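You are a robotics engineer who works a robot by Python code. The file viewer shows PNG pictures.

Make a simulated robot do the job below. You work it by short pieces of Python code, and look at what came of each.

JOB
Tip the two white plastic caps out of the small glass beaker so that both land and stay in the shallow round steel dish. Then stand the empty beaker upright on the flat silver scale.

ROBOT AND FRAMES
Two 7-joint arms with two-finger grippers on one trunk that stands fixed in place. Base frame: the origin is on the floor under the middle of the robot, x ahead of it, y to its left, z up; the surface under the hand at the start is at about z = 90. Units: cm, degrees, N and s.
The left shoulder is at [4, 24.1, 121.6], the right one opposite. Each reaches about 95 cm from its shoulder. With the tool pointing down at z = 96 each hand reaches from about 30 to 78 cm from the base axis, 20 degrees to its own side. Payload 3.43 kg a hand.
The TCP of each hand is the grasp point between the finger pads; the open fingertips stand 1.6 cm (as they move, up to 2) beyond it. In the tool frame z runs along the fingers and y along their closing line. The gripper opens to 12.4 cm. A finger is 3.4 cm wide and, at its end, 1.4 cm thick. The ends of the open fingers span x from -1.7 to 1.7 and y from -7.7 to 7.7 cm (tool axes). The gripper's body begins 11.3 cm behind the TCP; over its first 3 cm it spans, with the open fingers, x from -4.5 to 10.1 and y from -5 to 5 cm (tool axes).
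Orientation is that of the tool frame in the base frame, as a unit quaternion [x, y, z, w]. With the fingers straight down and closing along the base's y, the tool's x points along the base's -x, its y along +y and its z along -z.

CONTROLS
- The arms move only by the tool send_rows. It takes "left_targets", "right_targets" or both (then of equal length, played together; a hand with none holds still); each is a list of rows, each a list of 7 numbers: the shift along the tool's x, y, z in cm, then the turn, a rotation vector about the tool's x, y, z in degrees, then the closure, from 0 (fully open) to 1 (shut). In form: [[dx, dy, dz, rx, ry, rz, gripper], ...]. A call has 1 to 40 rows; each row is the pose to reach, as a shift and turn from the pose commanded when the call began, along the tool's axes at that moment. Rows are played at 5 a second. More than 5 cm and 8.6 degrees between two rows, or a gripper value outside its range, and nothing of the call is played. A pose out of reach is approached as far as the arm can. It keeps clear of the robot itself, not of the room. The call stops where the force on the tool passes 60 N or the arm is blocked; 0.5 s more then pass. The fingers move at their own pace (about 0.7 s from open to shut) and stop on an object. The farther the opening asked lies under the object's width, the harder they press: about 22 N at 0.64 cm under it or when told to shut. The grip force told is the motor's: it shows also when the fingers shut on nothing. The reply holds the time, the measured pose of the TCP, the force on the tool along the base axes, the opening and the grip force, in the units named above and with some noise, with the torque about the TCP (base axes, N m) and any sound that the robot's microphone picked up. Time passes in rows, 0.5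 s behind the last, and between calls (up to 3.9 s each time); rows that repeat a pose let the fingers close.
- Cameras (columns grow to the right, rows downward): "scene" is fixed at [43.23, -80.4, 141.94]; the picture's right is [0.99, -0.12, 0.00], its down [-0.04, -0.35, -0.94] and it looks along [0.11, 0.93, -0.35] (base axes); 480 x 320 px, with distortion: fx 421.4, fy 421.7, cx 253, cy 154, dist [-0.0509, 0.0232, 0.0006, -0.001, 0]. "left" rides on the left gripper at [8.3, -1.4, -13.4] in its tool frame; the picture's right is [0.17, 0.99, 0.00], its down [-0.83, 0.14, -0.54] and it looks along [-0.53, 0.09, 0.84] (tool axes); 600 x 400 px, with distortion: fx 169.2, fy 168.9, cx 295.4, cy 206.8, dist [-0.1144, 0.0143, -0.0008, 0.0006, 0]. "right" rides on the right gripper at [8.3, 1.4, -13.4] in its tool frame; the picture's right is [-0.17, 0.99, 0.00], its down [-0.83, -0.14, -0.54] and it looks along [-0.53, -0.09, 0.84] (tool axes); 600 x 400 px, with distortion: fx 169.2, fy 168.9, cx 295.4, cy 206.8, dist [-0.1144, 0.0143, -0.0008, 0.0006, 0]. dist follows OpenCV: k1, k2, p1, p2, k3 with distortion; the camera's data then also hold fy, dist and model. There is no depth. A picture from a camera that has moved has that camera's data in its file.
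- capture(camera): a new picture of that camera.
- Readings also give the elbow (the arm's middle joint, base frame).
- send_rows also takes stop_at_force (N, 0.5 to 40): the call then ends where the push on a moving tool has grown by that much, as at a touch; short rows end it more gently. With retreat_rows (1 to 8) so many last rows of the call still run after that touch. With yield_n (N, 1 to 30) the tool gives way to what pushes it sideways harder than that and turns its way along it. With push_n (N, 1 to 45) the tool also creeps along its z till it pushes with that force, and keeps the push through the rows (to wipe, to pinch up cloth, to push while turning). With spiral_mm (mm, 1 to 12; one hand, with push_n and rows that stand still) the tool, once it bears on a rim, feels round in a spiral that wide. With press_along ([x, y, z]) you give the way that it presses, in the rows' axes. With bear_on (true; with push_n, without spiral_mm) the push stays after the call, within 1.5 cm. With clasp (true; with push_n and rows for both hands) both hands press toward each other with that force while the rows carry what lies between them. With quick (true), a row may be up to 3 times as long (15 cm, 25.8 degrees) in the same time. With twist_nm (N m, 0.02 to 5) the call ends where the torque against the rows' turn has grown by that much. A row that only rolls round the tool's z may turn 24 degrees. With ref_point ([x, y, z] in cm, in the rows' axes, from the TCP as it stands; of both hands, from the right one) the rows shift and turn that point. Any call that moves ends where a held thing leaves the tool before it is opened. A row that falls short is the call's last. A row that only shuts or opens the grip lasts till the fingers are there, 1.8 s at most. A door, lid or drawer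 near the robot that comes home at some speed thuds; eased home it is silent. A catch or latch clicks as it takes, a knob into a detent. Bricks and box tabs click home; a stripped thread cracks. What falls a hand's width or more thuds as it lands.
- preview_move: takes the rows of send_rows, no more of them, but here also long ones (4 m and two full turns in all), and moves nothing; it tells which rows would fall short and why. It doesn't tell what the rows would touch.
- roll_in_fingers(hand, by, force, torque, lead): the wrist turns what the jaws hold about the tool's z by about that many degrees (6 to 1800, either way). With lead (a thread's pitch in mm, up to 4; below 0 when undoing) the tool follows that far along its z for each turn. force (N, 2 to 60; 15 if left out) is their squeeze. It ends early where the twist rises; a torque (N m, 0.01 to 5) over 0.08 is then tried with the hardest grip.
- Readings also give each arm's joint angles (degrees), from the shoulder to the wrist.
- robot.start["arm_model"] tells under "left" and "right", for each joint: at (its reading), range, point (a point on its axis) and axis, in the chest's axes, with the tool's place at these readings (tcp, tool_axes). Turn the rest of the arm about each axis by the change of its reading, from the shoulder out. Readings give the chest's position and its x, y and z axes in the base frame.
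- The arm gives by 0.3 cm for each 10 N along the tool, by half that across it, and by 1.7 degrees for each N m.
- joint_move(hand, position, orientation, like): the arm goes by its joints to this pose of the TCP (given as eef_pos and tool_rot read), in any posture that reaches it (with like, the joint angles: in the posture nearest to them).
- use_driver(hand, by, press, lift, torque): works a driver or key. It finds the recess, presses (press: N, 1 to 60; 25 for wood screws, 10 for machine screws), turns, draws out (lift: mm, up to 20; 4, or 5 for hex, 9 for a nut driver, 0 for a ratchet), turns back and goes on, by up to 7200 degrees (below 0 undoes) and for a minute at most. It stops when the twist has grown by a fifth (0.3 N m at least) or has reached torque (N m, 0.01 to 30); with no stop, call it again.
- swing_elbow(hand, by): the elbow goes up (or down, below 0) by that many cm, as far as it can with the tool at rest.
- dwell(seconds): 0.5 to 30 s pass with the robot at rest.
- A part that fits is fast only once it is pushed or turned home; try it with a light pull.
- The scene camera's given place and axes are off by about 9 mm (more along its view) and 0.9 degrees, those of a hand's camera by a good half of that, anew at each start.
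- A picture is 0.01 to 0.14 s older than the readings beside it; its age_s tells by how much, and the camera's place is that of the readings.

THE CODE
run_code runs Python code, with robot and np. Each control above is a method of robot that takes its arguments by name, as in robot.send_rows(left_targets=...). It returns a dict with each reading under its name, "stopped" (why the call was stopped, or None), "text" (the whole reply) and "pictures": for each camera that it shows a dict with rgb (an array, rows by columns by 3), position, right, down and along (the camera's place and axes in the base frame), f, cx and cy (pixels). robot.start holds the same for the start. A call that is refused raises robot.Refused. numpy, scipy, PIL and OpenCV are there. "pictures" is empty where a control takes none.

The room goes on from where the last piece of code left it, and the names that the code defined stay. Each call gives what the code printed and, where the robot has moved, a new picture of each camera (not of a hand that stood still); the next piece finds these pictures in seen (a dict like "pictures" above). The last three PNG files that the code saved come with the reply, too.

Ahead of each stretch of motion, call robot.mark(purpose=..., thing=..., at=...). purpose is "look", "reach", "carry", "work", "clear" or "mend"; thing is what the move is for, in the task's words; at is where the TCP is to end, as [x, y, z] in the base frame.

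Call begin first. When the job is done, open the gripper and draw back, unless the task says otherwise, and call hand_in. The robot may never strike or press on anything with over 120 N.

Request:
begin()

```text
The code runs in /workdir/runs/start0.
time: 0.0
left_eef_pos: [31.18, 13.62, 128.04]
left_tool_rot: [0.0, 1.0, 0.0, 0.0]
left_wrist_force: [0.3, 0.5, 1.1]
left_wrist_torque: [0.01, -0.01, 0.03]
left_gripper_width: 12.42
left_grip_force: 0.0
left_joint angles: [121.3, 37.1, -68.9, 115.7, -104.6, 144.5, -145.5]
left_elbow: [29.99, 43.94, 138.88]
right_eef_pos: [31.87, -11.86, 125.0]
right_tool_rot: [0.001, 1.0, 0.0, 0.0]
right_wrist_force: [-0.6, -0.2, 0.3]
right_wrist_torque: [0.0, 0.01, 0.01]
right_gripper_width: 12.42
right_grip_force: 0.1
right_joint angles: [119.3, 35.7, -71.6, 118.1, -101.8, 136.4, -138.6]
right_elbow: [30.74, -43.28, 137.63]
chest position: [0.0, -0.02, 121.57]
chest axes: [[1.0, 0.0, 0.0], [0.0, 1.0, 0.0], [0.0, 0.0, 1.0]]
at 0 s; pictures: scene, right, left
```

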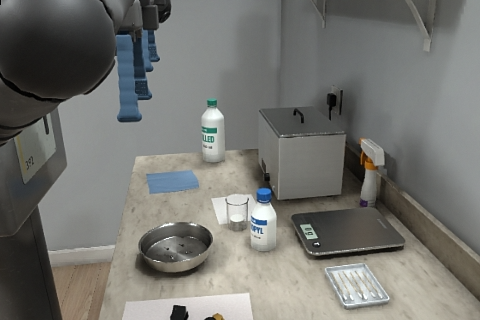

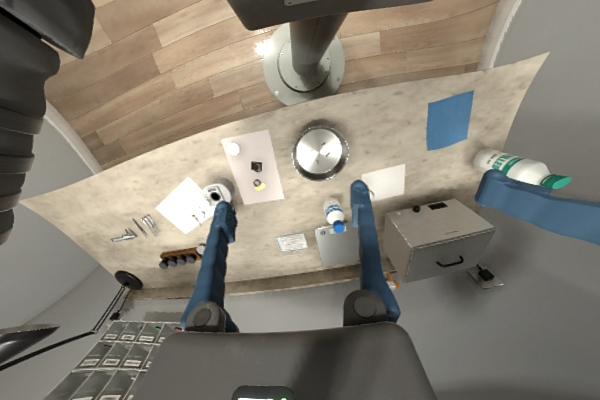

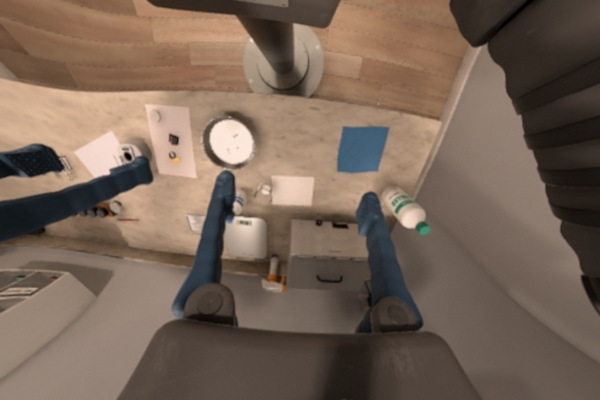

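```python
import cv2, json
from PIL import Image
print(robot.start.keys())
P=robot.start['pictures']
for k,v in P.items():
    print(k,{a:(b if a!='rgb' else b.shape) for a,b in v.items()})
print(robot.start['arm_model'])
def crop(p,x0,y0,x1,y1,s,name):
    im=Image.fromarray(np.array(p['rgb']).astype(np.uint8)).crop((x0,y0,x1,y1)).resize(((x1-x0)*s,(y1-y0)*s),Image.BICUBIC)
    im.save(name)
crop(P['scene'],120,160,420,310,4,'a.png')
crop(P['left'],190,100,330,270,6,'b.png')
crop(P['right'],280,110,420,280,6,'c.png')
```

```text
dict_keys(['stopped', 'text', 'time', 'left_eef_pos', 'left_tool_rot', 'left_wrist_force', 'left_wrist_torque', 'left_gripper_width', 'left_grip_force', 'left_joint angles', 'left_elbow', 'right_eef_pos', 'right_tool_rot', 'right_wrist_force', 'right_wrist_torque', 'right_gripper_width', 'right_grip_force', 'right_joint angles', 'right_elbow', 'chest position', 'chest axes', 'pictures', 'arm_model'])
scene {'position': array([ 43.23, -80.4 , 141.94]), 'right': array([ 0.9932, -0.1162,  0.    ]), 'down': array([-0.0411, -0.3515, -0.9353]), 'along': array([ 0.1087,  0.9289, -0.3539]), 'f': 421.4, 'cx': 253.0, 'cy': 154.0, 'fy': 421.7, 'dist': array([-0.0509,  0.0232,  0.0006, -0.001 ,  0.    ]), 'model': 'radial', 'age_s': 0.116, 'rgb': (320, 480, 3)}
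right {'position': array([ 23.59, -10.39, 138.53]), 'right': array([0.1659, 0.9861, 0.002 ]), 'down': array([ 0.8313, -0.1409,  0.5377]), 'along': array([ 0.5306, -0.0875, -0.8432]), 'f': 169.2, 'cx': 295.4, 'cy': 206.8, 'fy': 168.9, 'dist': array([-0.1144,  0.0143, -0.0008,  0.0006,  0.    ]), 'model': 'radial', 'age_s': 0.108, 'rgb': (400, 600, 3)}
left {'position': array([ 22.86,  12.27, 141.45]), 'right': array([-1.674e-01,  9.859e-01,  7.000e-04]), 'down': array([0.831 , 0.1408, 0.5382]), 'along': array([ 0.5305,  0.0907, -0.8428]), 'f': 169.2, 'cx': 295.4, 'cy': 206.8, 'fy': 168.9, 'dist': array([-0.1144,  0.0143, -0.0008,  0.0006,  0.    ]), 'model': 'radial', 'age_s': 0.111, 'rgb': (400, 600, 3)}
{'left': {'at': [121.25, 37.15, -68.9, 115.74, -104.62, 144.52, -145.5], 'range': [[-66.0, 170.0], [-23.0, 147.0], [-147.0, 147.0], [2.0, 144.0], [-164.0, 164.0], [-164.0, 164.0], [-172.0, 172.0]], 'point': [[4.0, 16.83, 0.0], [4.0, 24.12, 0.0], [11.49, 30.76, 4.54], [29.88, 43.92, 17.02], [31.87, 34.69, 22.84], [31.19, 13.6, 31.01], [31.18, 13.59, 25.51]], 'axis': [[0.0, -1.0, 0.0], [-0.5188, 0.0, 0.8549], [-0.6814, -0.6039, -0.4136], [0.6699, -0.2869, -0.6848], [0.0304, 0.9321, -0.3609], [0.4904, 0.7141, 0.4996], [0.0004, 0.0005, 1.0]], 'slides': [False, False, False, False, False, False, False], 'tcp': [31.18, 13.58, 6.51], 'tool_axes': [[-1.0, -0.0004, 0.0004], [-0.0004, 1.0, -0.0005], [-0.0004, -0.0005, -1.0]]}, 'right': {'at': [119.34, 35.72, -71.63, 118.11, -101.77, 136.38, -138.63], 'range': [[-66.0, 170.0], [-23.0, 147.0], [-147.0, 147.0], [2.0, 144.0], [-164.0, 164.0], [-164.0, 164.0], [-172.0, 172.0]], 'point': [[4.0, -16.84, 0.0], [4.0, -24.13, 0.0], [11.78, -30.54, 4.37], [30.95, -43.1, 16.28], [32.92, -33.42, 21.31], [31.93, -11.82, 27.97], [31.93, -11.81,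 22.47]], 'axis': [[0.0, -1.0, 0.0], [0.49, 0.0, -0.8717], [0.7077, -0.5839, 0.3978], [-0.6255, -0.2559, 0.7371], [-0.0435, 0.9547, 0.2944], [-0.5718, 0.6516, -0.4985], [-0.0008, 0.0018, -1.0]], 'slides': [False, False, False, False, False, False, False], 'tcp': [31.91, -11.77, 3.47], 'tool_axes': [[-1.0, 0.0014, 0.0008], [0.0014, 1.0, 0.0018], [-0.0008, 0.0018, -1.0]]}}
at 0 s; pictures: a.png, b.png, c.png
```

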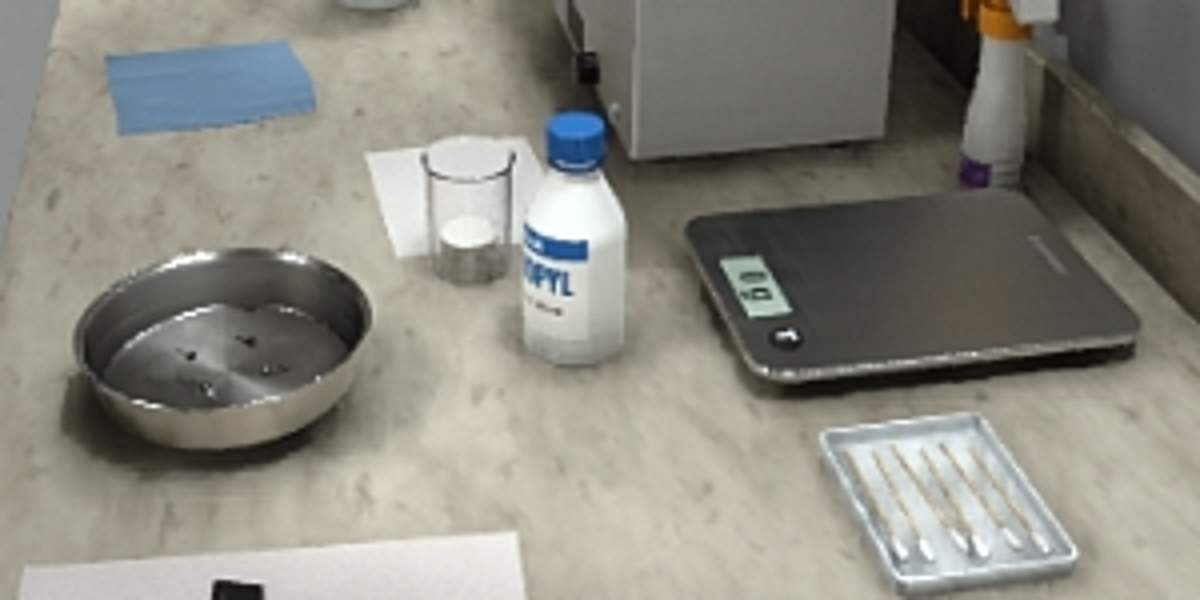

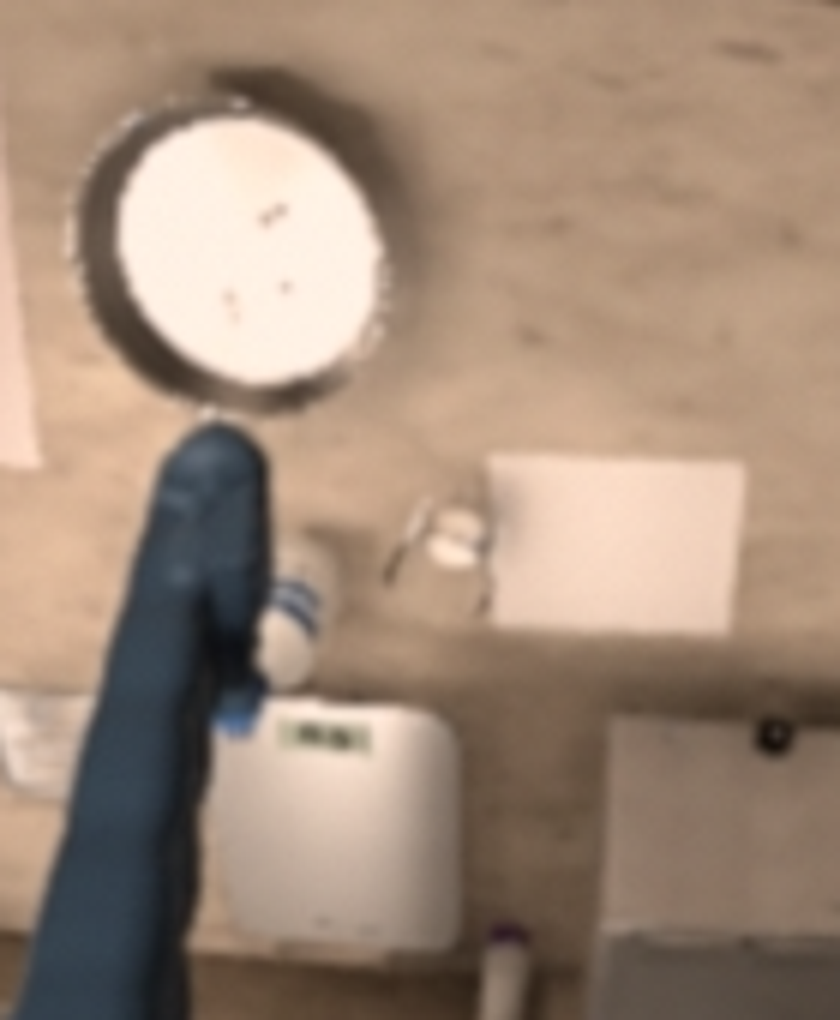

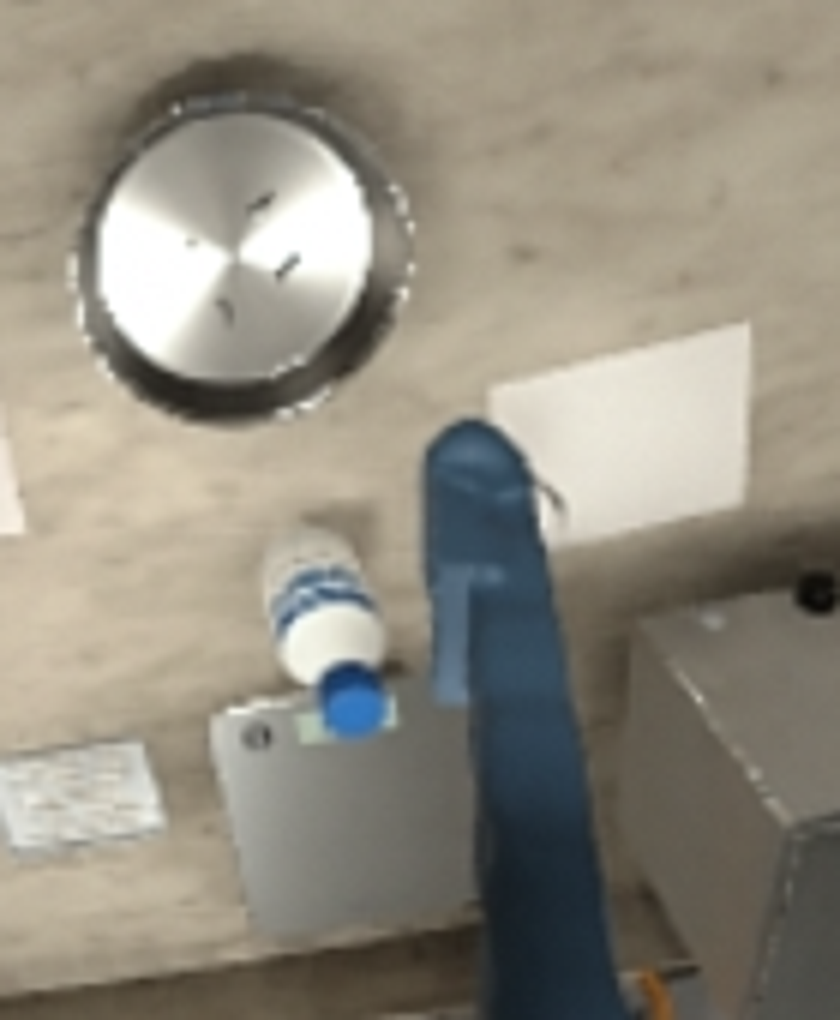

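```python
from scipy.spatial.transform import Rotation as Rot, Slerp
from scipy.optimize import least_squares
np.set_printoptions(precision=2,suppress=True,linewidth=150)
def K(p): return np.array([[p['f'],0,p['cx']],[0,p['fy'],p['cy']],[0,0,1.]])
def RM(p): return np.array([p['right'],p['down'],p['along']]).T
def ray(p,u,v):
    xy=cv2.undistortPointsIter(np.array([[[u,v]]],float),K(p),np.array(p['dist']),None,None,(cv2.TERM_CRITERIA_COUNT,100,0))[0,0]
    d=RM(p)@np.array([xy[0],xy[1],1.]); return np.array(p['position']),d/np.linalg.norm(d)
def onz(p,u,v,z):
    o,d=ray(p,u,v); return o+d*(z-o[2])/d[2]
def proj(p,X):
    X=np.atleast_2d(X).astype(float); c=(X-p['position'])@RM(p)
    return cv2.projectPoints(c,np.zeros(3),np.zeros(3),K(p),np.array(p['dist']))[0][:,0]
def tri(obs):
    A=np.zeros((3,3));b=np.zeros(3);rs=[]
    for p,u,v in obs:
        o,d=ray(p,u,v);M=np.eye(3)-np.outer(d,d);A+=M;b+=M@o;rs.append((o,M))
    X=np.linalg.solve(A,b);return X,np.array([np.linalg.norm(M@(X-o)) for o,M in rs])
S,L,R_=P['scene'],P['left'],P['right']
s=lambda x,y:(S,120+x/4-.5,160+y/4-.5)
l=lambda x,y:(L,190+x/6-.5,100+y/6-.5)
r=lambda x,y:(R_,280+x/6-.5,110+y/6-.5)
print('paper near -y',tri([s(396,257),l(489,454),r(489,388)]))
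print('paper near +y',tri([s(365,153),l(745,461),r(751,321)]))
print('paper far +y',tri([s(527,137),l(731,634),r(745,503)]))
print('paper near -y hand',tri([l(489,454),r(489,388)]))
print('paper near +y',tri([l(745,461),r(751,321)]))
print('paper far +y',tri([l(731,634),r(745,503)]))
print('bottle cap',tri([s(576,122),l(232,722),r(354,708)]))
print('dish rim c',tri([s(224,328),l(230,257),r(242,258)]))
print('knob',tri([s(587,68),l(773,735),r(817,591)]))
print('beaker rim',tri([s(469,158),l(437,575)]))
print('beaker bot',tri([s(471,265),l(457,523)]))
print('cap top',tri([s(467,230),l(452,550)]))
print('display',tri([s(755,287),l(324,736),r(347,719)]))
for q in [(685,220),(762,380),(1143,330),(1015,188)]:
    print('scale',onz(*s(*q),92))
for q in [(457,705),(457,952),(232,940)]:
    print('scale L',onz(*l(*q),92))
for q in [(212,712),(255,935)]:
    print('scale R',onz(*r(*q),92))
print('box',onz(*s(632,160),91),onz(*s(885,138),91),onz(*l(612,715),91))
def avg(cam,n=8):
    ps=[robot.capture(camera=cam)['pictures'][cam] for i in range(n)]
    p=dict(ps[-1]);p['rgb']=np.mean([np.array(q['rgb'],float) for q in ps],0);return p
S2=avg('scene');L2=avg('left')
crop(S2,210,180,290,260,12,'a.png')
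crop(L2,240,170,290,215,20,'b.png')
```

```text
paper near -y (array([45.07,  7.31, 90.63]), array([0.57, 0.99, 1.05]))
paper near +y (array([43.38, 21.02, 90.62]), array([0.75, 1.09, 1.07]))
paper far +y (array([54.49, 22.71, 90.27]), array([0.81, 1.11, 1.09]))
paper near -y hand (array([46.57,  7.63, 86.73]), array([0.58, 0.58]))
paper near +y (array([44.63, 22.28, 86.74]), array([0.68, 0.68]))
paper far +y (array([56.69, 24.18, 86.1 ]), array([0.65, 0.65]))
bottle cap (array([ 54.43,  -2.65, 103.6 ]), array([0.64, 0.78, 1.06]))
dish rim c (array([35.69, -5.1 , 94.3 ]), array([0.61, 0.92, 0.87]))
knob (array([59.07, 26.08, 93.58]), array([0.93, 1.08, 1.08]))
beaker rim (array([49.04,  6.72, 97.41]), array([0.72, 0.72]))
beaker bot (array([49.25,  6.7 , 90.5 ]), array([0.48, 0.48]))
cap top (array([49.32,  6.79, 92.97]), array([0.18, 0.18]))
display (array([64.68, -1.07, 92.13]), array([0.66, 0.9 , 0.89]))
scale [62.86  8.38 92.  ]
scale [63.44 -8.72 92.  ]
scale [85.15 -6.71 92.  ]
scale [84.44  9.91 92.  ]
scale L [60.12  7.71 92.  ]
scale L [82.57  9.22 92.  ]
scale L [84.56 -7.39 92.  ]
scale R [62.95 -9.9  92.  ]
scale R [84.16 -8.93 92.  ]
box [61.38 18.62 91.  ] [79.15 19.81 91.  ] [60.01 17.15 91.  ]
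at 0 s; pictures: a.png, b.png
```

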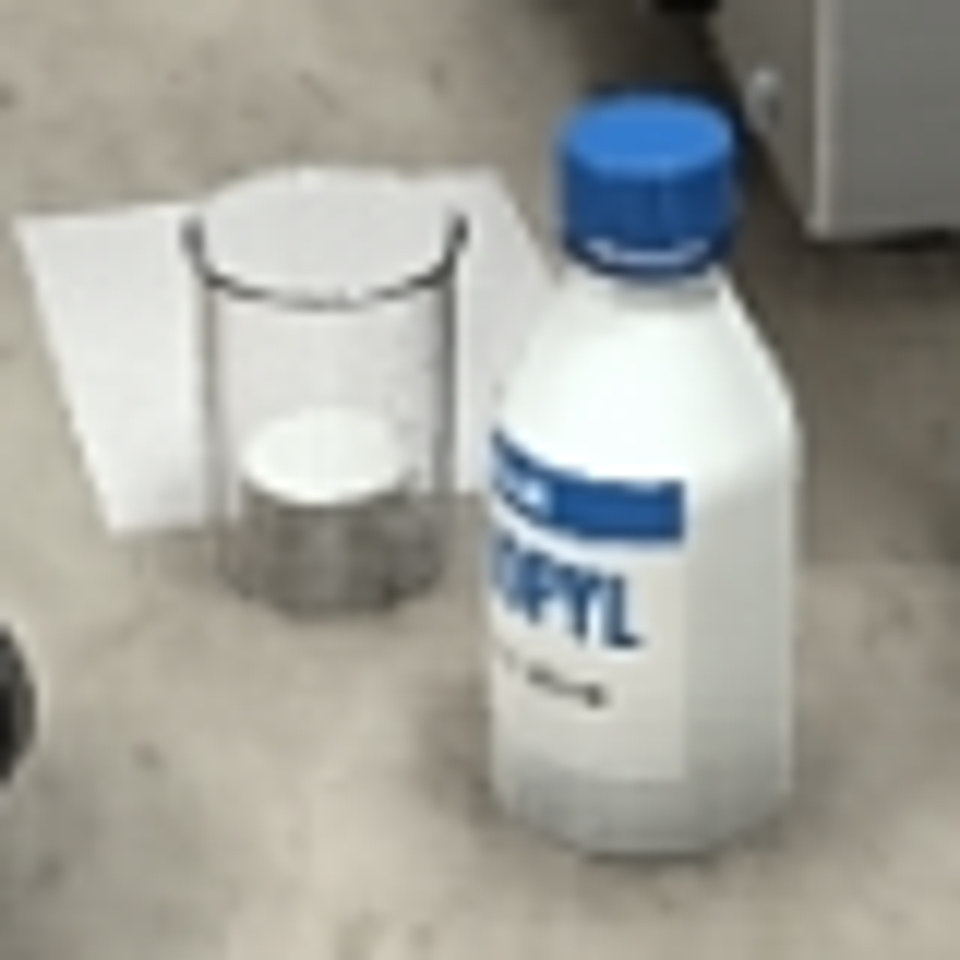

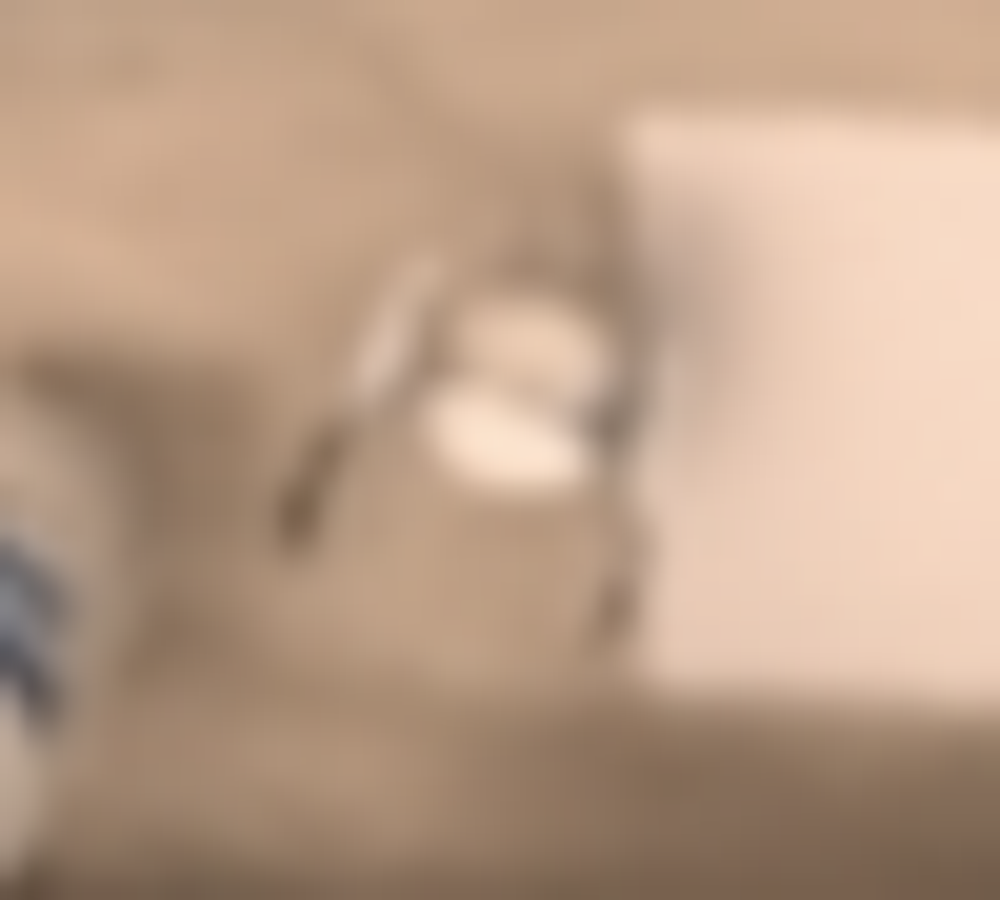

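```python
AM=robot.start['arm_model']['left'];CH=np.array(robot.start['chest position'])
def fk(q):
    Rm=np.eye(3);t=np.zeros(3);pts=[]
    for i in range(7):
        p=np.array(AM['point'][i]);a=np.array(AM['axis'][i]);a=a/np.linalg.norm(a)
        pts.append(Rm@p+t+CH)
        Ri=Rot.from_rotvec(a*np.radians(q[i]-AM['at'][i])).as_matrix()
        t=t+Rm@(p-Ri@p);Rm=Rm@Ri
    return Rm@np.array(AM['tcp'])+t+CH,Rot.from_matrix(Rm@np.array(AM['tool_axes']).T),np.array(pts)
def ori(yaw,inc,roll=0):
    y,i=np.radians([yaw,inc]);z=np.array([np.cos(y)*np.cos(i),np.sin(y)*np.cos(i),-np.sin(i)])
    x=np.array([np.cos(y)*np.sin(i),np.sin(y)*np.sin(i),np.cos(i)])
    return Rot.from_matrix(np.array([x,np.cross(z,x),z]).T)*Rot.from_rotvec([0,0,np.radians(roll)])
def rows_from(p0,R0,poses):
    return [[*map(float,R0.inv().apply(np.array(p)-p0)),*map(float,np.degrees((R0.inv()*R).as_rotvec())),float(g)] for p,R,g in poses]
RG=np.array(AM['range'])
def ik(p,R,q0):
    def f(q):
        a,b,_=fk(q);return np.r_[a-p,np.degrees((b*R.inv()).as_rotvec())*.5,(q-q0)*.01,(q-RG.mean(1))/(RG[:,1]-RG[:,0])*.5]
    s_=least_squares(f,np.clip(q0,RG[:,0]+.1,RG[:,1]-.1),bounds=(RG[:,0],RG[:,1]));return s_.x,np.linalg.norm(s_.fun[:6])
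def seg(a,b,n):
    sl=Slerp([0,1],Rot.concatenate([a[1],b[1]]))
    return [(np.array(a[0])*(1-t)+np.array(b[0])*t,sl(t),a[2]*(1-t)+b[2]*t) for t in np.linspace(0,1,n+1)[1:]]
p0=np.array(robot.start['left_eef_pos']);R0=Rot.from_quat(robot.start['left_tool_rot']);q0=np.array(robot.start['left_joint angles'])
print('table edge',onz(L,295,96,90),onz(R_,320,101,90),onz(S,112,262,90))
print('box top',tri([(S,280,137),r(793,826),l(607,930)]))
for sg in (1,-1):
    keys=[(p0,R0,0),([42,11.7,99],ori(-35,25),0),([49.2,6.7,94],ori(-35,25),0),([46,6,102],ori(-40,25),0),([37,-4,101],ori(-60,20,sg*60),0),([37,-4,100],ori(-60,12,sg*120),0),([37,-4,100],ori(-60,8,sg*155),0),([40,0,103],ori(-50,20,sg*60),0),([50,8,108],ori(-30,25),0),([73,2,102],ori(-20,25),0),([73,2,96],ori(-20,25),0)]
    q=q0.copy();allp=[]
    for a,b in zip(keys,keys[1:]):
        for p,R,g in seg(a,b,8): q,e=ik(p,R,q)
        allp+=seg(a,b,3)
        print(q,round(e,2),fk(q)[2][3],fk(q)[2][5])
    print(robot.preview_move(left_targets=rows_from(p0,R0,allp))['text'])
```

```text
table edge [21.05 11.88 90.  ] [23.97 -4.08 90.  ] [22.59 -3.83 90.  ]
box top (array([ 61.12,  16.68, 108.18]), array([0.93, 1.01, 0.9 ]))
[  -1.43   43.23  -18.69  144.   -164.     60.11   -1.23] 3.98 [ 6.27 48.46 94.13] [ 27.52  26.14 107.04]
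[  -0.33   22.33  -16.55  132.82 -164.     66.08  -23.56] 2.92 [ 6.79 37.2  87.33] [ 32.32  22.5  103.12]
[  20.53   42.83  -31.65  143.46 -164.     71.77    3.27] 2.07 [16.3 47.8 96.3] [ 30.49  22.31 112.6 ]
[  15.91   32.26  -42.43  144.   -163.26   64.47  -69.01] 1.51 [15.02 41.87 91.33] [ 27.06  15.89 108.56]
[   7.89   34.97  -42.54  144.   -164.     48.47 -126.25] 0.02 [10.57 43.37 90.96] [ 25.04  16.76 105.08]
[   7.13   37.2   -44.46  142.48 -164.     38.86 -157.08] 0.01 [10.   44.51 91.58] [ 24.88  17.02 103.4 ]
[   9.75   25.94  -28.38  144.   -164.     73.29  -77.17] 3.06 [12.4  38.79 88.93] [ 28.51  18.39 109.93]
[  69.17   56.7   -69.55  141.99 -164.     71.57   39.7 ] 2.75 [ 25.47  53.11 114.57] [ 32.65  21.   120.42]
[  99.61   24.98 -114.52   94.33 -164.     48.11   76.88] 2.31 [ 38.14  36.99 126.04] [ 53.65   9.69 114.61]
[  89.23   25.68 -107.68   89.39 -164.     45.66   69.07] 3.92 [ 38.29  37.29 120.16] [ 55.01  10.26 109.85]
left hand would fall short: row 2, 3, 4, 5, 6, 7, 8, 9, 10, 11, 12, 13, 14, 15, 19, 20, 21, 22, 23, 24, 25, 26, 27, 28, 29, 30 (row 2: joint 4 at its end (1 is at the shoulder); short by 1.7 cm and 8.0 degrees; another posture of the arm reaches the last pose)
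[  -1.43   43.23  -18.69  144.   -164.     60.11   -1.23] 3.98 [ 6.27 48.46 94.13] [ 27.52  26.14 107.04]
[  -0.33   22.33  -16.55  132.82 -164.     66.08  -23.56] 2.92 [ 6.79 37.2  87.33] [ 32.32  22.5  103.12]
[  20.53   42.83  -31.65  143.46 -164.     71.77    3.27] 2.07 [16.3 47.8 96.3] [ 30.49  22.31 112.6 ]
[  11.72   27.94  -37.72  144.   -162.59   68.76   43.67] 1.5 [13.18 39.58 89.51] [ 27.07  15.9  108.56]
[  -6.11   16.22  -25.9   144.   -156.39   65.59   82.07] 0.01 [ 3.01 33.03 85.92] [ 25.04  16.77 105.08]
[ -10.83   12.05  -22.37  142.47 -149.93   62.78  108.11] 0.01 [ 0.06 30.59 85.6 ] [ 24.88  17.02 103.39]
[  11.89   29.07  -30.97  144.   -164.     70.67   47.39] 3.05 [13.38 40.5  90.03] [ 28.53  18.39 109.99]
[  70.87   56.92  -71.35  141.99 -164.     71.08   40.85] 2.75 [ 25.56  53.18 115.15] [ 32.65  20.96 120.47]
[  99.62   24.98 -114.52   94.33 -164.     48.11   76.88] 2.31 [ 38.14  36.99 126.04] [ 53.65   9.69 114.61]
[  89.23   25.68 -107.68   89.39 -164.     45.66   69.07] 3.92 [ 38.29  37.29 120.16] [ 55.01  10.26 109.85]
left hand would fall short: row 2, 3, 4, 5, 6, 7, 8, 9, 10, 11, 12, 13, 14, 15, 16, 17, 18, 19, 20, 21, 22, 23, 24, 25, 26, 27, 28, 29, 30 (row 2: joint 4 at its end (1 is at the shoulder); short by 1.7 cm and 8.0 degrees; another posture of the arm reaches the last pose)
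at 0 s; pictures: scene
```

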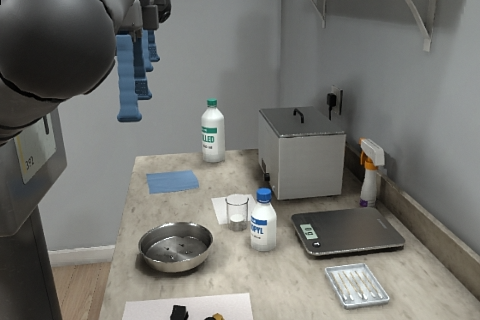

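```python
AX=np.array(AM['axis']);AX/=np.linalg.norm(AX,axis=1)[:,None];PT=np.array(AM['point']);AT=np.array(AM['at']);TA=Rot.from_matrix(np.array(AM['tool_axes']).T).as_matrix()
def rod(a,t):
    Kx=np.array([[0,-a[2],a[1]],[a[2],0,-a[0]],[-a[1],a[0],0]]);return np.eye(3)+np.sin(t)*Kx+(1-np.cos(t))*Kx@Kx
def sp1(a,u,v):
    u=u-a*(a@u);v=v-a*(a@v);return np.arctan2(a@np.cross(u,v),u@v)
def sp2(a1,a2,u,v):
    c=a1@a2;al=(c*(a2@u)-a1@v)/(c*c-1);be=(c*(a1@v)-a2@u)/(c*c-1);x=np.cross(a1,a2)
    g=(u@u-al*al-be*be-2*al*be*c)/(x@x)
    if g<0:return []
    return [(sp1(a1,z,v),sp1(a2,u,z)) for z in [al*a1+be*a2+s_*np.sqrt(g)*x for s_ in(1,-1)]]
def three(i,Rm):
    out=[]
    for t1,t2 in sp2(AX[i],AX[i+1],AX[i+2],Rm@AX[i+2]):
        R3=(rod(AX[i],t1)@rod(AX[i+1],t2)).T@Rm;u=AX[i+1];out.append(np.array([t1,t2,sp1(AX[i+2],u,R3@u)]))
    return out
SH=PT[1];W0=PT[5]
q4s=np.linspace(25,170,300);Ws=np.array([PT[3]+rod(AX[3],np.radians(a-AT[3]))@(W0-PT[3])-SH for a in q4s]);Ds=np.linalg.norm(Ws,axis=1)
wrap=lambda a:(a+180)%360-180
def frame(w,e):
    w=w/np.linalg.norm(w);e=e-w*(w@e);e/=np.linalg.norm(e);return np.array([w,e,np.cross(w,e)]).T
def aik(p,R,sw,br):
    Rm=R.as_matrix();w=np.array(p)-24.5*Rm[:,2]-CH-SH;d=np.linalg.norm(w)
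    q4=np.interp(-d,-Ds,q4s);R4=rod(AX[3],np.radians(q4-AT[3]));w0=PT[3]+R4@(W0-PT[3])-SH
    F=frame(w,np.array([0,0,-1.]));e=rod(F[:,0],np.radians(sw))@F[:,1]
    Rs=frame(w,e)@frame(w0,PT[3]-SH).T
    a=[wrap(np.degrees(t)+AT[:3]) for t in three(0,Rs)]
    a=max(a,key=lambda q:min((q-RG[:3,0]).min(),(RG[:3,1]-q).min()))
    b=[wrap(np.degrees(t)+AT[4:]) for t in three(4,(Rs@R4).T@Rm@TA.T)]
    b=[x for x in b if x[1]*br>0]
    if not b:return None
    return np.r_[a,q4,b[0]]
marg=lambda q:-999 if q is None else min((q-RG[:,0]).min(),(RG[:,1]-q).min())
np.set_printoptions(precision=0)
for nm,p,R in [('grasp-50',[49.2,6.7,94],ori(-50,25)),('grasp-70',[49.2,6.7,94],ori(-70,25)),('grasp-90',[49.2,6.7,94],ori(-90,25)),('pour-80+',[37,-5,100],ori(-80,10,140)),('pour-100+',[37,-5,100],ori(-100,10,140)),('prepour-95',[39,-5,102],ori(-95,20,60)),('place25',[73,2,96],ori(-20,25)),('place32',[73,2,96],ori(-20,32)),('place25y30',[73,0,96],ori(-30,25))]:
    print(nm)
    for sw in (20,40,60,80,100):
        print('  ',sw,*[(str(aik(p,R,sw,b))+' m%d'%marg(aik(p,R,sw,b))) for b in (1,-1)])
np.set_printoptions(precision=2)
```

```text
grasp-50
   20 [   3.   17.  -11.  130. -155.   79.  -44.] m8 [   3.   17.  -11.  130.   69.  -79. -180.] m-7
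   40 [   8.   34.  -24.  130. -150.   62.  -24.] m13 [   8.   34.  -24.  130.   63.  -62. -170.] m1
   60 [  21.   48.  -42.  130. -152.   46.   -0.] m12 [  21.   48.  -42.  130.   52.  -46. -156.] m14
   80 [  45.   58.  -72.  130. -165.   34.   31.] m0 [  45.   58.  -72.  130.   33.  -34. -131.] m14
   100 [  78.   58. -110.  130.  167.   30.   72.] m-3 [  78.   58. -110.  130.    3.  -30.  -92.] m14
grasp-70
   20 [  11.   17.   -6.  118. -138.   94.  -70.] m26 [ 11.  17.  -6. 118.  98. -94. 166.] m6
   40 [  15.   33.  -20.  118. -122.   72.  -57.] m26 [ 15.  33. -20. 118.  98. -72. 163.] m9
   60 [  25.   48.  -38.  118. -109.   51.  -47.] m26 [ 25.  48. -38. 118.  98. -51. 160.] m12
   80 [ 47.  58. -67. 118. -94.  30. -41.] m26 [ 47.  58. -67. 118. 101. -30. 154.] m17
   100 [  78.   59. -105.  118.  -64.   10.  -52.] m26 [  78.   59. -105.  118.  121.  -10.  133.] m26
grasp-90
   20 [  21.   17.   -8.  103. -133.  113.  -94.] m30 [  21.   17.   -8.  103.  121. -113.  160.] m12
   40 [  25.   31.  -23.  103. -111.   91.  -84.] m41 [ 25.  31. -23. 103. 123. -91. 150.] m22
   60 [ 36.  44. -43. 103. -91.  71. -80.] m41 [ 36.  44. -43. 103. 128. -71. 139.] m33
   80 [ 54.  52. -70. 103. -68.  53. -84.] m41 [ 54.  52. -70. 103. 140. -53. 124.] m23
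   100 [  79.   53. -103.  103.  -38.   41. -100.] m41 [  79.   53. -103.  103.  163.  -41.  101.] m1
pour-80+
   20 [   3.   17.  -21.  132. -128.   75.  160.] m11 [  3.  17. -21. 132.  94. -75.  22.] m11
   40 [  12.   33.  -35.  132. -118.   53.  173.] m0 [ 12.  33. -35. 132.  90. -53.  21.] m11
   60 [  28.   45.  -54.  132. -112.   31. -174.] m-1 [ 28.  45. -54. 132.  84. -31.  22.] m11
   80 [  52.   52.  -83.  132. -121.   10. -146.] m11 [ 52.  52. -83. 132.  64. -10.  39.] m11
   100 [  80.   49. -114.  132.  109.   13.  -11.] m11 [  80.   49. -114.  132.  -64.  -13.  176.] m-3
pour-100+
   20 [  14.   14.  -20.  118. -117.   96.  140.] m25 [ 14.  14. -20. 118. 121. -96.  17.] m25
   40 [ 22.  29. -35. 118. -98.  73. 146.] m25 [ 22.  29. -35. 118. 123. -73.   6.] m25
   60 [ 36.  41. -54. 118. -78.  53. 145.] m25 [ 36.  41. -54. 118. 130. -53.  -7.] m25
   80 [ 57.  47. -80. 118. -51.  36. 132.] m25 [ 57.  47. -80. 118. 148. -36. -29.] m16
   100 [  81.   46. -109.  118.   -7.   28.   98.] m25 [  81.   46. -109.  118. -172.  -28.  -68.] m-8
prepour-95
   20 [  20.   14.  -20.  123. -130.  102. -130.] m21 [  20.   14.  -20.  123.  113. -102.  113.] m21
   40 [  29.   28.  -34.  123. -112.   78. -119.] m21 [ 29.  28. -34. 123. 112. -78. 105.] m21
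   60 [  43.   41.  -53.  123.  -96.   56. -113.] m21 [ 43.  41. -53. 123. 114. -56.  96.] m21
   80 [  64.   47.  -79.  123.  -75.   35. -116.] m21 [ 64.  47. -79. 123. 123. -35.  82.] m21
   100 [  89.   46. -108.  123.  -34.   19. -142.] m21 [  89.   46. -108.  123.  156.  -19.   47.] m8
place25
   20 [ 33.   5. -29.  93. 169.  66.  -3.] m-4 [  33.    5.  -29.   93.   25.  -66. -147.] m24
   40 [ 42.  16. -45.  93. 172.  63.  16.] m-8 [  42.   16.  -45.   93.   26.  -63. -130.] m38
   60 [ 54.  24. -64.  93. 175.  60.  36.] m-10 [  54.   24.  -64.   93.   27.  -60. -112.] m47
   80 [ 69.  28. -85.  93. 176.  57.  56.] m-12 [ 69.  28. -85.  93.  27. -57. -94.] m50
   100 [  84.   27. -106.   93.  177.   53.   78.] m-12 [  84.   27. -106.   93.   25.  -53.  -74.] m40
place32
   20 [ 37.   4. -29.  92. 168.  77.  -8.] m-3 [  37.    4.  -29.   92.   31.  -77. -145.] m26
   40 [ 45.  15. -45.  92. 175.  73.   9.] m-11 [  45.   15.  -45.   92.   36.  -73. -130.] m37
   60 [  57.   23.  -63.   92. -178.   67.   28.] m-13 [  57.   23.  -63.   92.   39.  -67. -115.] m45
   80 [  71.   27.  -84.   92. -172.   60.   47.] m-8 [  71.   27.  -84.   92.   40.  -60. -101.] m49
   100 [  86.   26. -105.   92. -169.   53.   67.] m-4 [  86.   26. -105.   92.   39.  -53.  -85.] m41
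place25y30
   20 [  35.    5.  -27.   91. -177.   63.  -15.] m-12 [  35.    5.  -27.   91.   37.  -63. -161.] m10
   40 [  43.   16.  -44.   91. -172.   56.    4.] m-8 [  43.   16.  -44.   91.   37.  -56. -146.] m26
   60 [  54.   25.  -62.   91. -171.   49.   26.] m-6 [  54.   25.  -62.   91.   35.  -49. -128.] m43
   80 [  69.   29.  -84.   91. -172.   43.   49.] m-8 [  69.   29.  -84.   91.   30.  -43. -108.] m51
   100 [  84.   27. -106.   91. -178.   38.   75.] m-13 [  84.   27. -106.   91.   22.  -38.  -85.] m41
at 0 s; pictures: none, as the robot has not moved
```

```python
print('water bottle',onz(S,213,158,90.3),onz(L,392,195,90.3),tri([(S,212,101),(L,424,229)]))
print('dmin',np.interp(144,q4s,Ds))
np.set_printoptions(precision=0)
B=np.array([49.2,6.6,94])
for yaw in (-48,-53,-58):
  h=np.array([np.cos(np.radians(yaw)),np.sin(np.radians(yaw)),0])
  for nm,p in (('pre',B-6.5*h+[0,0,3]),('g',B),('lift',B+[0,-1,7])):
    print(yaw,nm,*[(str(aik(p,ori(yaw,22),sw,-1))+' m%d'%marg(aik(p,ori(yaw,22),sw,-1))) for sw in (45,65,85)])
yaw=-52;h=np.array([np.cos(np.radians(yaw)),np.sin(np.radians(yaw)),0])
qg=aik(B-6.5*h+[0,0,3],ori(yaw,22),75,-1)
for t in np.linspace(0,1,11):
    p,R,pts=fk(q0*(1-t)+qg*t);M=R.as_matrix()
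    print(p,'z',M[:,2]*100,'x',M[:,0]*100,'elbow',pts[3],'wrist',pts[5])
np.set_printoptions(precision=2)
```

```text
water bottle [45.23 52.92 90.3 ] [44.39 50.9  90.3 ] (array([ 44.92,  50.86, 109.88]), array([0.82, 0.82]))
dmin 27.727601871908725
-48 pre [  -3.   39.  -12.  140.   67.  -59. -172.] m0 [   5.   56.  -27.  140.   53.  -42. -157.] m4 [  33.   70.  -61.  140.   26.  -30. -127.] m4
-48 g [   8.   38.  -28.  130.   55.  -52. -167.] m5 [  23.   51.  -49.  130.   40.  -39. -147.] m13 [  51.   59.  -82.  130.   14.  -32. -113.] m13
-48 lift [  18.   38.  -29.  136.   59.  -64. -154.] m8 [  34.   52.  -49.  136.   47.  -50. -138.] m8 [  62.   59.  -82.  136.   28.  -40. -113.] m8
-53 pre [ -2.  39.  -9. 136.  79. -60. 179.] m-6 [   6.   56.  -25.  136.   68.  -40. -173.] m0 [  32.   70.  -57.  136.   44.  -23. -149.] m8
-53 g [   9.   38.  -26.  128.   67.  -53. -177.] m-5 [  23.   52.  -46.  128.   54.  -36. -162.] m9 [  50.   60.  -79.  128.   25.  -24. -129.] m16
-53 lift [  18.   38.  -26.  133.   69.  -63. -163.] m9 [  33.   52.  -47.  133.   58.  -46. -151.] m10 [  62.   60.  -80.  133.   37.  -32. -127.] m10
-58 pre [  0.  40.  -8. 132.  89. -63. 171.] m0 [  8.  56. -24. 132.  83. -42. 173.] m-1 [  32.   70.  -56.  132.   71.  -21. -177.] m-5
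-58 g [ 10.  37. -24. 125.  77. -55. 174.] m-1 [  24.   52.  -44.  125.   69.  -36. -178.] m-5 [  50.   60.  -77.  125.   45.  -19. -152.] m19
-58 lift [  19.   38.  -25.  130.   78.  -63. -172.] m0 [  33.   53.  -45.  130.   70.  -44. -164.] m7 [  61.   61.  -79.  130.   51.  -26. -145.] m13
[ 31.  14. 128.] z [   0.   -0. -100.] x [-100.    0.   -0.] elbow [ 30.  44. 139.] wrist [ 31.  14. 153.]
[ 30.  11. 125.] z [-20. -20. -96.] x [-95.  26.  15.] elbow [ 32.  45. 133.] wrist [ 35.  16. 148.]
[ 27.   7. 123.] z [-42. -41. -81.] x [-86.  46.  21.] elbow [ 32.  47. 128.] wrist [ 38.  18. 143.]
[ 25.   4. 125.] z [-58. -61. -54.] x [-80.  56.  22.] elbow [ 32.  48. 123.] wrist [ 40.  19. 138.]
[ 26.   2. 128.] z [-62. -76. -19.] x [-78.  58.  23.] elbow [ 30.  50. 118.] wrist [ 41.  21. 133.]
[ 29.   2. 131.] z [-49. -86.  15.] x [-80.  51.  31.] elbow [ 28.  51. 114.] wrist [ 41.  23. 127.]
[ 35.   3. 132.] z [-21. -90.  38.] x [-79.  38.  47.] elbow [ 25.  52. 110.] wrist [ 40.  25. 122.]
[ 42.   4. 128.] z [ 14. -89.  43.] x [-69.  23.  69.] elbow [ 22.  53. 108.] wrist [ 39.  26. 117.]
[ 48.   7. 120.] z [ 44. -85.  28.] x [-45.   6.  89.] elbow [ 18.  54. 106.] wrist [ 37.  27. 113.]
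[ 49.   9. 109.] z [ 60. -80.  -2.] x [-12. -12.  99.] elbow [ 14.  55. 105.] wrist [ 34.  29. 109.]
[45. 12. 97.] z [ 57. -73. -37.] x [ 23. -30.  93.] elbow [ 11.  56. 105.] wrist [ 31.  30. 106.]
at 0 s; pictures: none, as the robot has not moved
```

```python
def ease(n,r=.25):
    t=np.linspace(0,1,2001);v=np.minimum(1,np.minimum(t,1-t)/r);s_=np.cumsum(v);s_/=s_[-1]
    return np.interp(np.linspace(0,1,n+1)[1:],t,s_)
def bez(pts,t):
    pts=[np.array(p,float) for p in pts]
    while len(pts)>1: pts=[a*(1-t)+b*t for a,b in zip(pts,pts[1:])]
    return pts[0]
def steps(p,R,poses):
    ps=[(p,R,0)]+poses
    return max(np.linalg.norm(np.array(a[0])-b[0]) for a,b in zip(ps,ps[1:])),max(np.degrees((a[1].inv()*b[1]).magnitude()) for a,b in zip(ps,ps[1:]))
YG,AL=-68,22
RGp=ori(YG,AL);h=np.array([np.cos(np.radians(YG)),np.sin(np.radians(YG)),0])
pre=B-8*h+[0,0,5]
sl=Slerp([0,1],Rot.concatenate([R0,RGp]))
app=[(bez([p0,[42,15,120],pre+[-1,2,6],pre],t),sl(t),.2*t) for t in ease(22,.2)]
print(pre,steps(p0,R0,app))
pv=robot.preview_move(left_targets=rows_from(p0,R0,app));print(pv)
for sg in (1,-1):
  for yp in (-65,-75,-90):
    keys=[app[-1],(B,RGp,0),(B+[-2,-2,8],RGp,0),([39,-4,101],ori(yp,18,sg*70),0),([38,-4,100],ori(yp,12,sg*120),0),([37,-4,100],ori(yp,8,sg*150),0)]
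    allp=app[1::2]
    for a,b in zip(keys,keys[1:]): allp=allp+seg(a,b,3)
    keys=[keys[-1],([42,0,106],ori(-50,15,sg*70),0),([55,8,110],ori(-25,22),0),([73,2,96],ori(-22,22),0)]
    n=len(allp)
    for a,b in zip(keys,keys[1:]): allp=allp+seg(a,b,4)
    print(sg,yp,n,robot.preview_move(left_targets=rows_from(p0,R0,allp))['text'])
```

```text
[46.2  14.02 99.  ] (np.float64(2.2192825089646533), np.float64(7.088734999297306))
{'stopped': None, 'text': 'every row is in reach', 'every row is in reach': '', 'pictures': {}}
1 -65 26 left hand would fall short: row 28, 29, 30, 31, 32, 33, 34, 35, 36, 37, 38 (row 28: joint 4 at its end (1 is at the shoulder); short by 0.8 cm and 7.0 degrees; another posture of the arm reaches the last pose)
1 -75 26 left hand would fall short: row 29, 30, 31, 32, 33, 34, 35, 36, 37, 38 (row 29: joint 4 at its end (1 is at the shoulder); short by 1.1 cm and 12.0 degrees; another posture of the arm reaches the last pose)
1 -90 26 left hand would fall short: row 23, 24, 25, 26, 27, 30, 31, 32, 33, 34, 35, 36, 37, 38 (row 23: joint 7 at its end (1 is at the shoulder); short by 0.1 cm and 4.0 degrees; another posture of the arm reaches the last pose)
-1 -65 26 left hand would fall short: row 20, 21, 22, 23, 24, 25, 26, 27, 28, 29, 30, 31, 32, 33, 34, 35, 36, 37, 38 (row 20: the arm would meet the other arm; short by 2.0 cm and 165.0 degrees; another posture of the arm reaches the last pose)
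-1 -75 26 left hand would fall short: row 21, 22, 23, 24, 25, 26, 27, 28, 29, 30, 31, 32, 33, 34, 35, 36, 37, 38 (row 21: the arm would meet the other arm; short by 0.2 cm and 169.0 degrees; another posture of the arm reaches the last pose)
-1 -90 26 left hand would fall short: row 22, 23, 24, 25, 26, 27, 28, 29, 30, 31, 32, 33, 34, 35, 36, 37, 38 (row 22: the arm would meet the other arm; short by 0.2 cm and 165.0 degrees; another posture of the arm reaches the last pose)
at 0 s; pictures: scene
```

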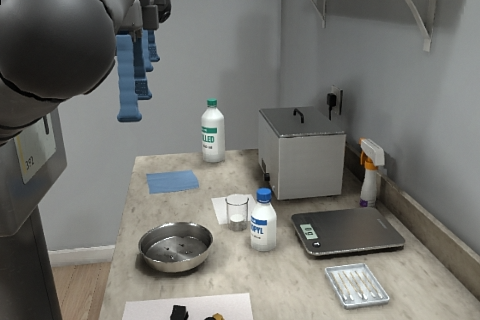

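```python
cur=[p0,R0,0.]
def show(o):
    print('stopped',o['stopped']);print('\n'.join(x for x in o['text'].split('\n') if not x.startswith(('right','chest'))))
def go(poses,**kw):
    global cur,last
    o=robot.send_rows(left_targets=rows_from(cur[0],cur[1],poses),**kw);last=o
    if o['stopped']: cur=[np.array(o['left_eef_pos']),Rot.from_quat(o['left_tool_rot']),poses[-1][2]]
    else: cur=[np.array(poses[-1][0],float),poses[-1][1],poses[-1][2]]
    show(o);print('err',np.array(o['left_eef_pos'])-cur[0],np.degrees((Rot.from_quat(o['left_tool_rot'])*cur[1].inv()).as_rotvec()));return o
robot.mark(purpose='reach',thing='small glass beaker',at=[float(x) for x in B])
o=go(app)
```

```text
stopped None
time: 5.2
left_eef_pos: [46.12, 13.93, 99.09]
left_tool_rot: [0.687, -0.464, 0.464, 0.312]
left_wrist_force: [-0.2, 0.7, -0.3]
left_wrist_torque: [0.01, -0.01, -0.01]
left_gripper_width: 9.89
left_grip_force: 0.0
left_joint angles: [27.6, 69.1, -42.7, 125.2, -80.6, 34.4, -53.9]
left_elbow: [13.31, 57.53, 109.59]
left joints allow a turn about the tool's z of: [120.0, -230.0]
err [-0.08 -0.09  0.09] [ 0.04 -0.1   0.  ]
at 5 s; pictures: scene, left
```

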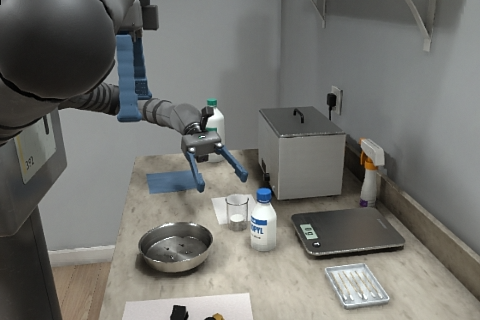

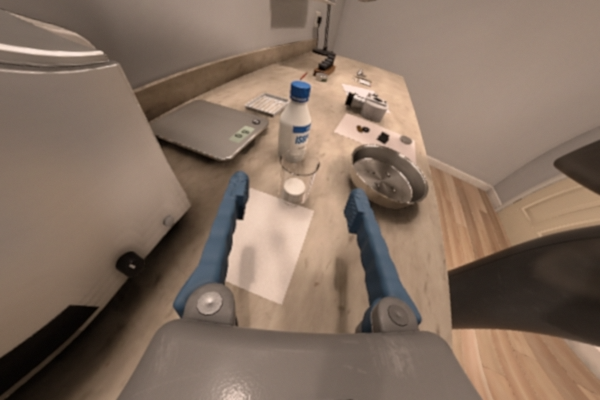

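```python
S3=avg('scene',6);L3=avg('left',6)
crop(S3,150,90,290,250,7,'a.png')
crop(L3,220,130,380,250,7,'b.png')
crop(L3,140,70,440,310,4,'c.png')
pc=np.array(o['left_eef_pos']);Rc=Rot.from_quat(o['left_tool_rot'])
for y in (-5.65,5.65):
    X=pc+Rc.apply([0,y,1.8]);print(X,(proj(S3,X)+.5-[150,90])*7,(proj(L3,X)+.5-[220,130])*7)
print((proj(S3,L3['position'])+.5-[150,90])*7)
for z in (90.3,93,97.4):print((proj(L3,[49.2,6.6,z])+.5-[220,130])*7,(proj(S3,[49.2,6.6,z])+.5-[150,90])*7)
```

```text
[51.98 14.5  98.43] [[658.67 648.68]] [[151.14 406.08]]
[41.51 10.27 98.4 ] [[361.47 716.12]] [[907.51 517.19]]
[[413.18 227.85]]
[[496.52 470.61]] [[600.94 968.01]]
[[512.54 392.82]] [[599.73 897.78]]
[[545.39 234.09]] [[597.7  780.25]]
at 5 s; pictures: a.png, b.png, c.png
```

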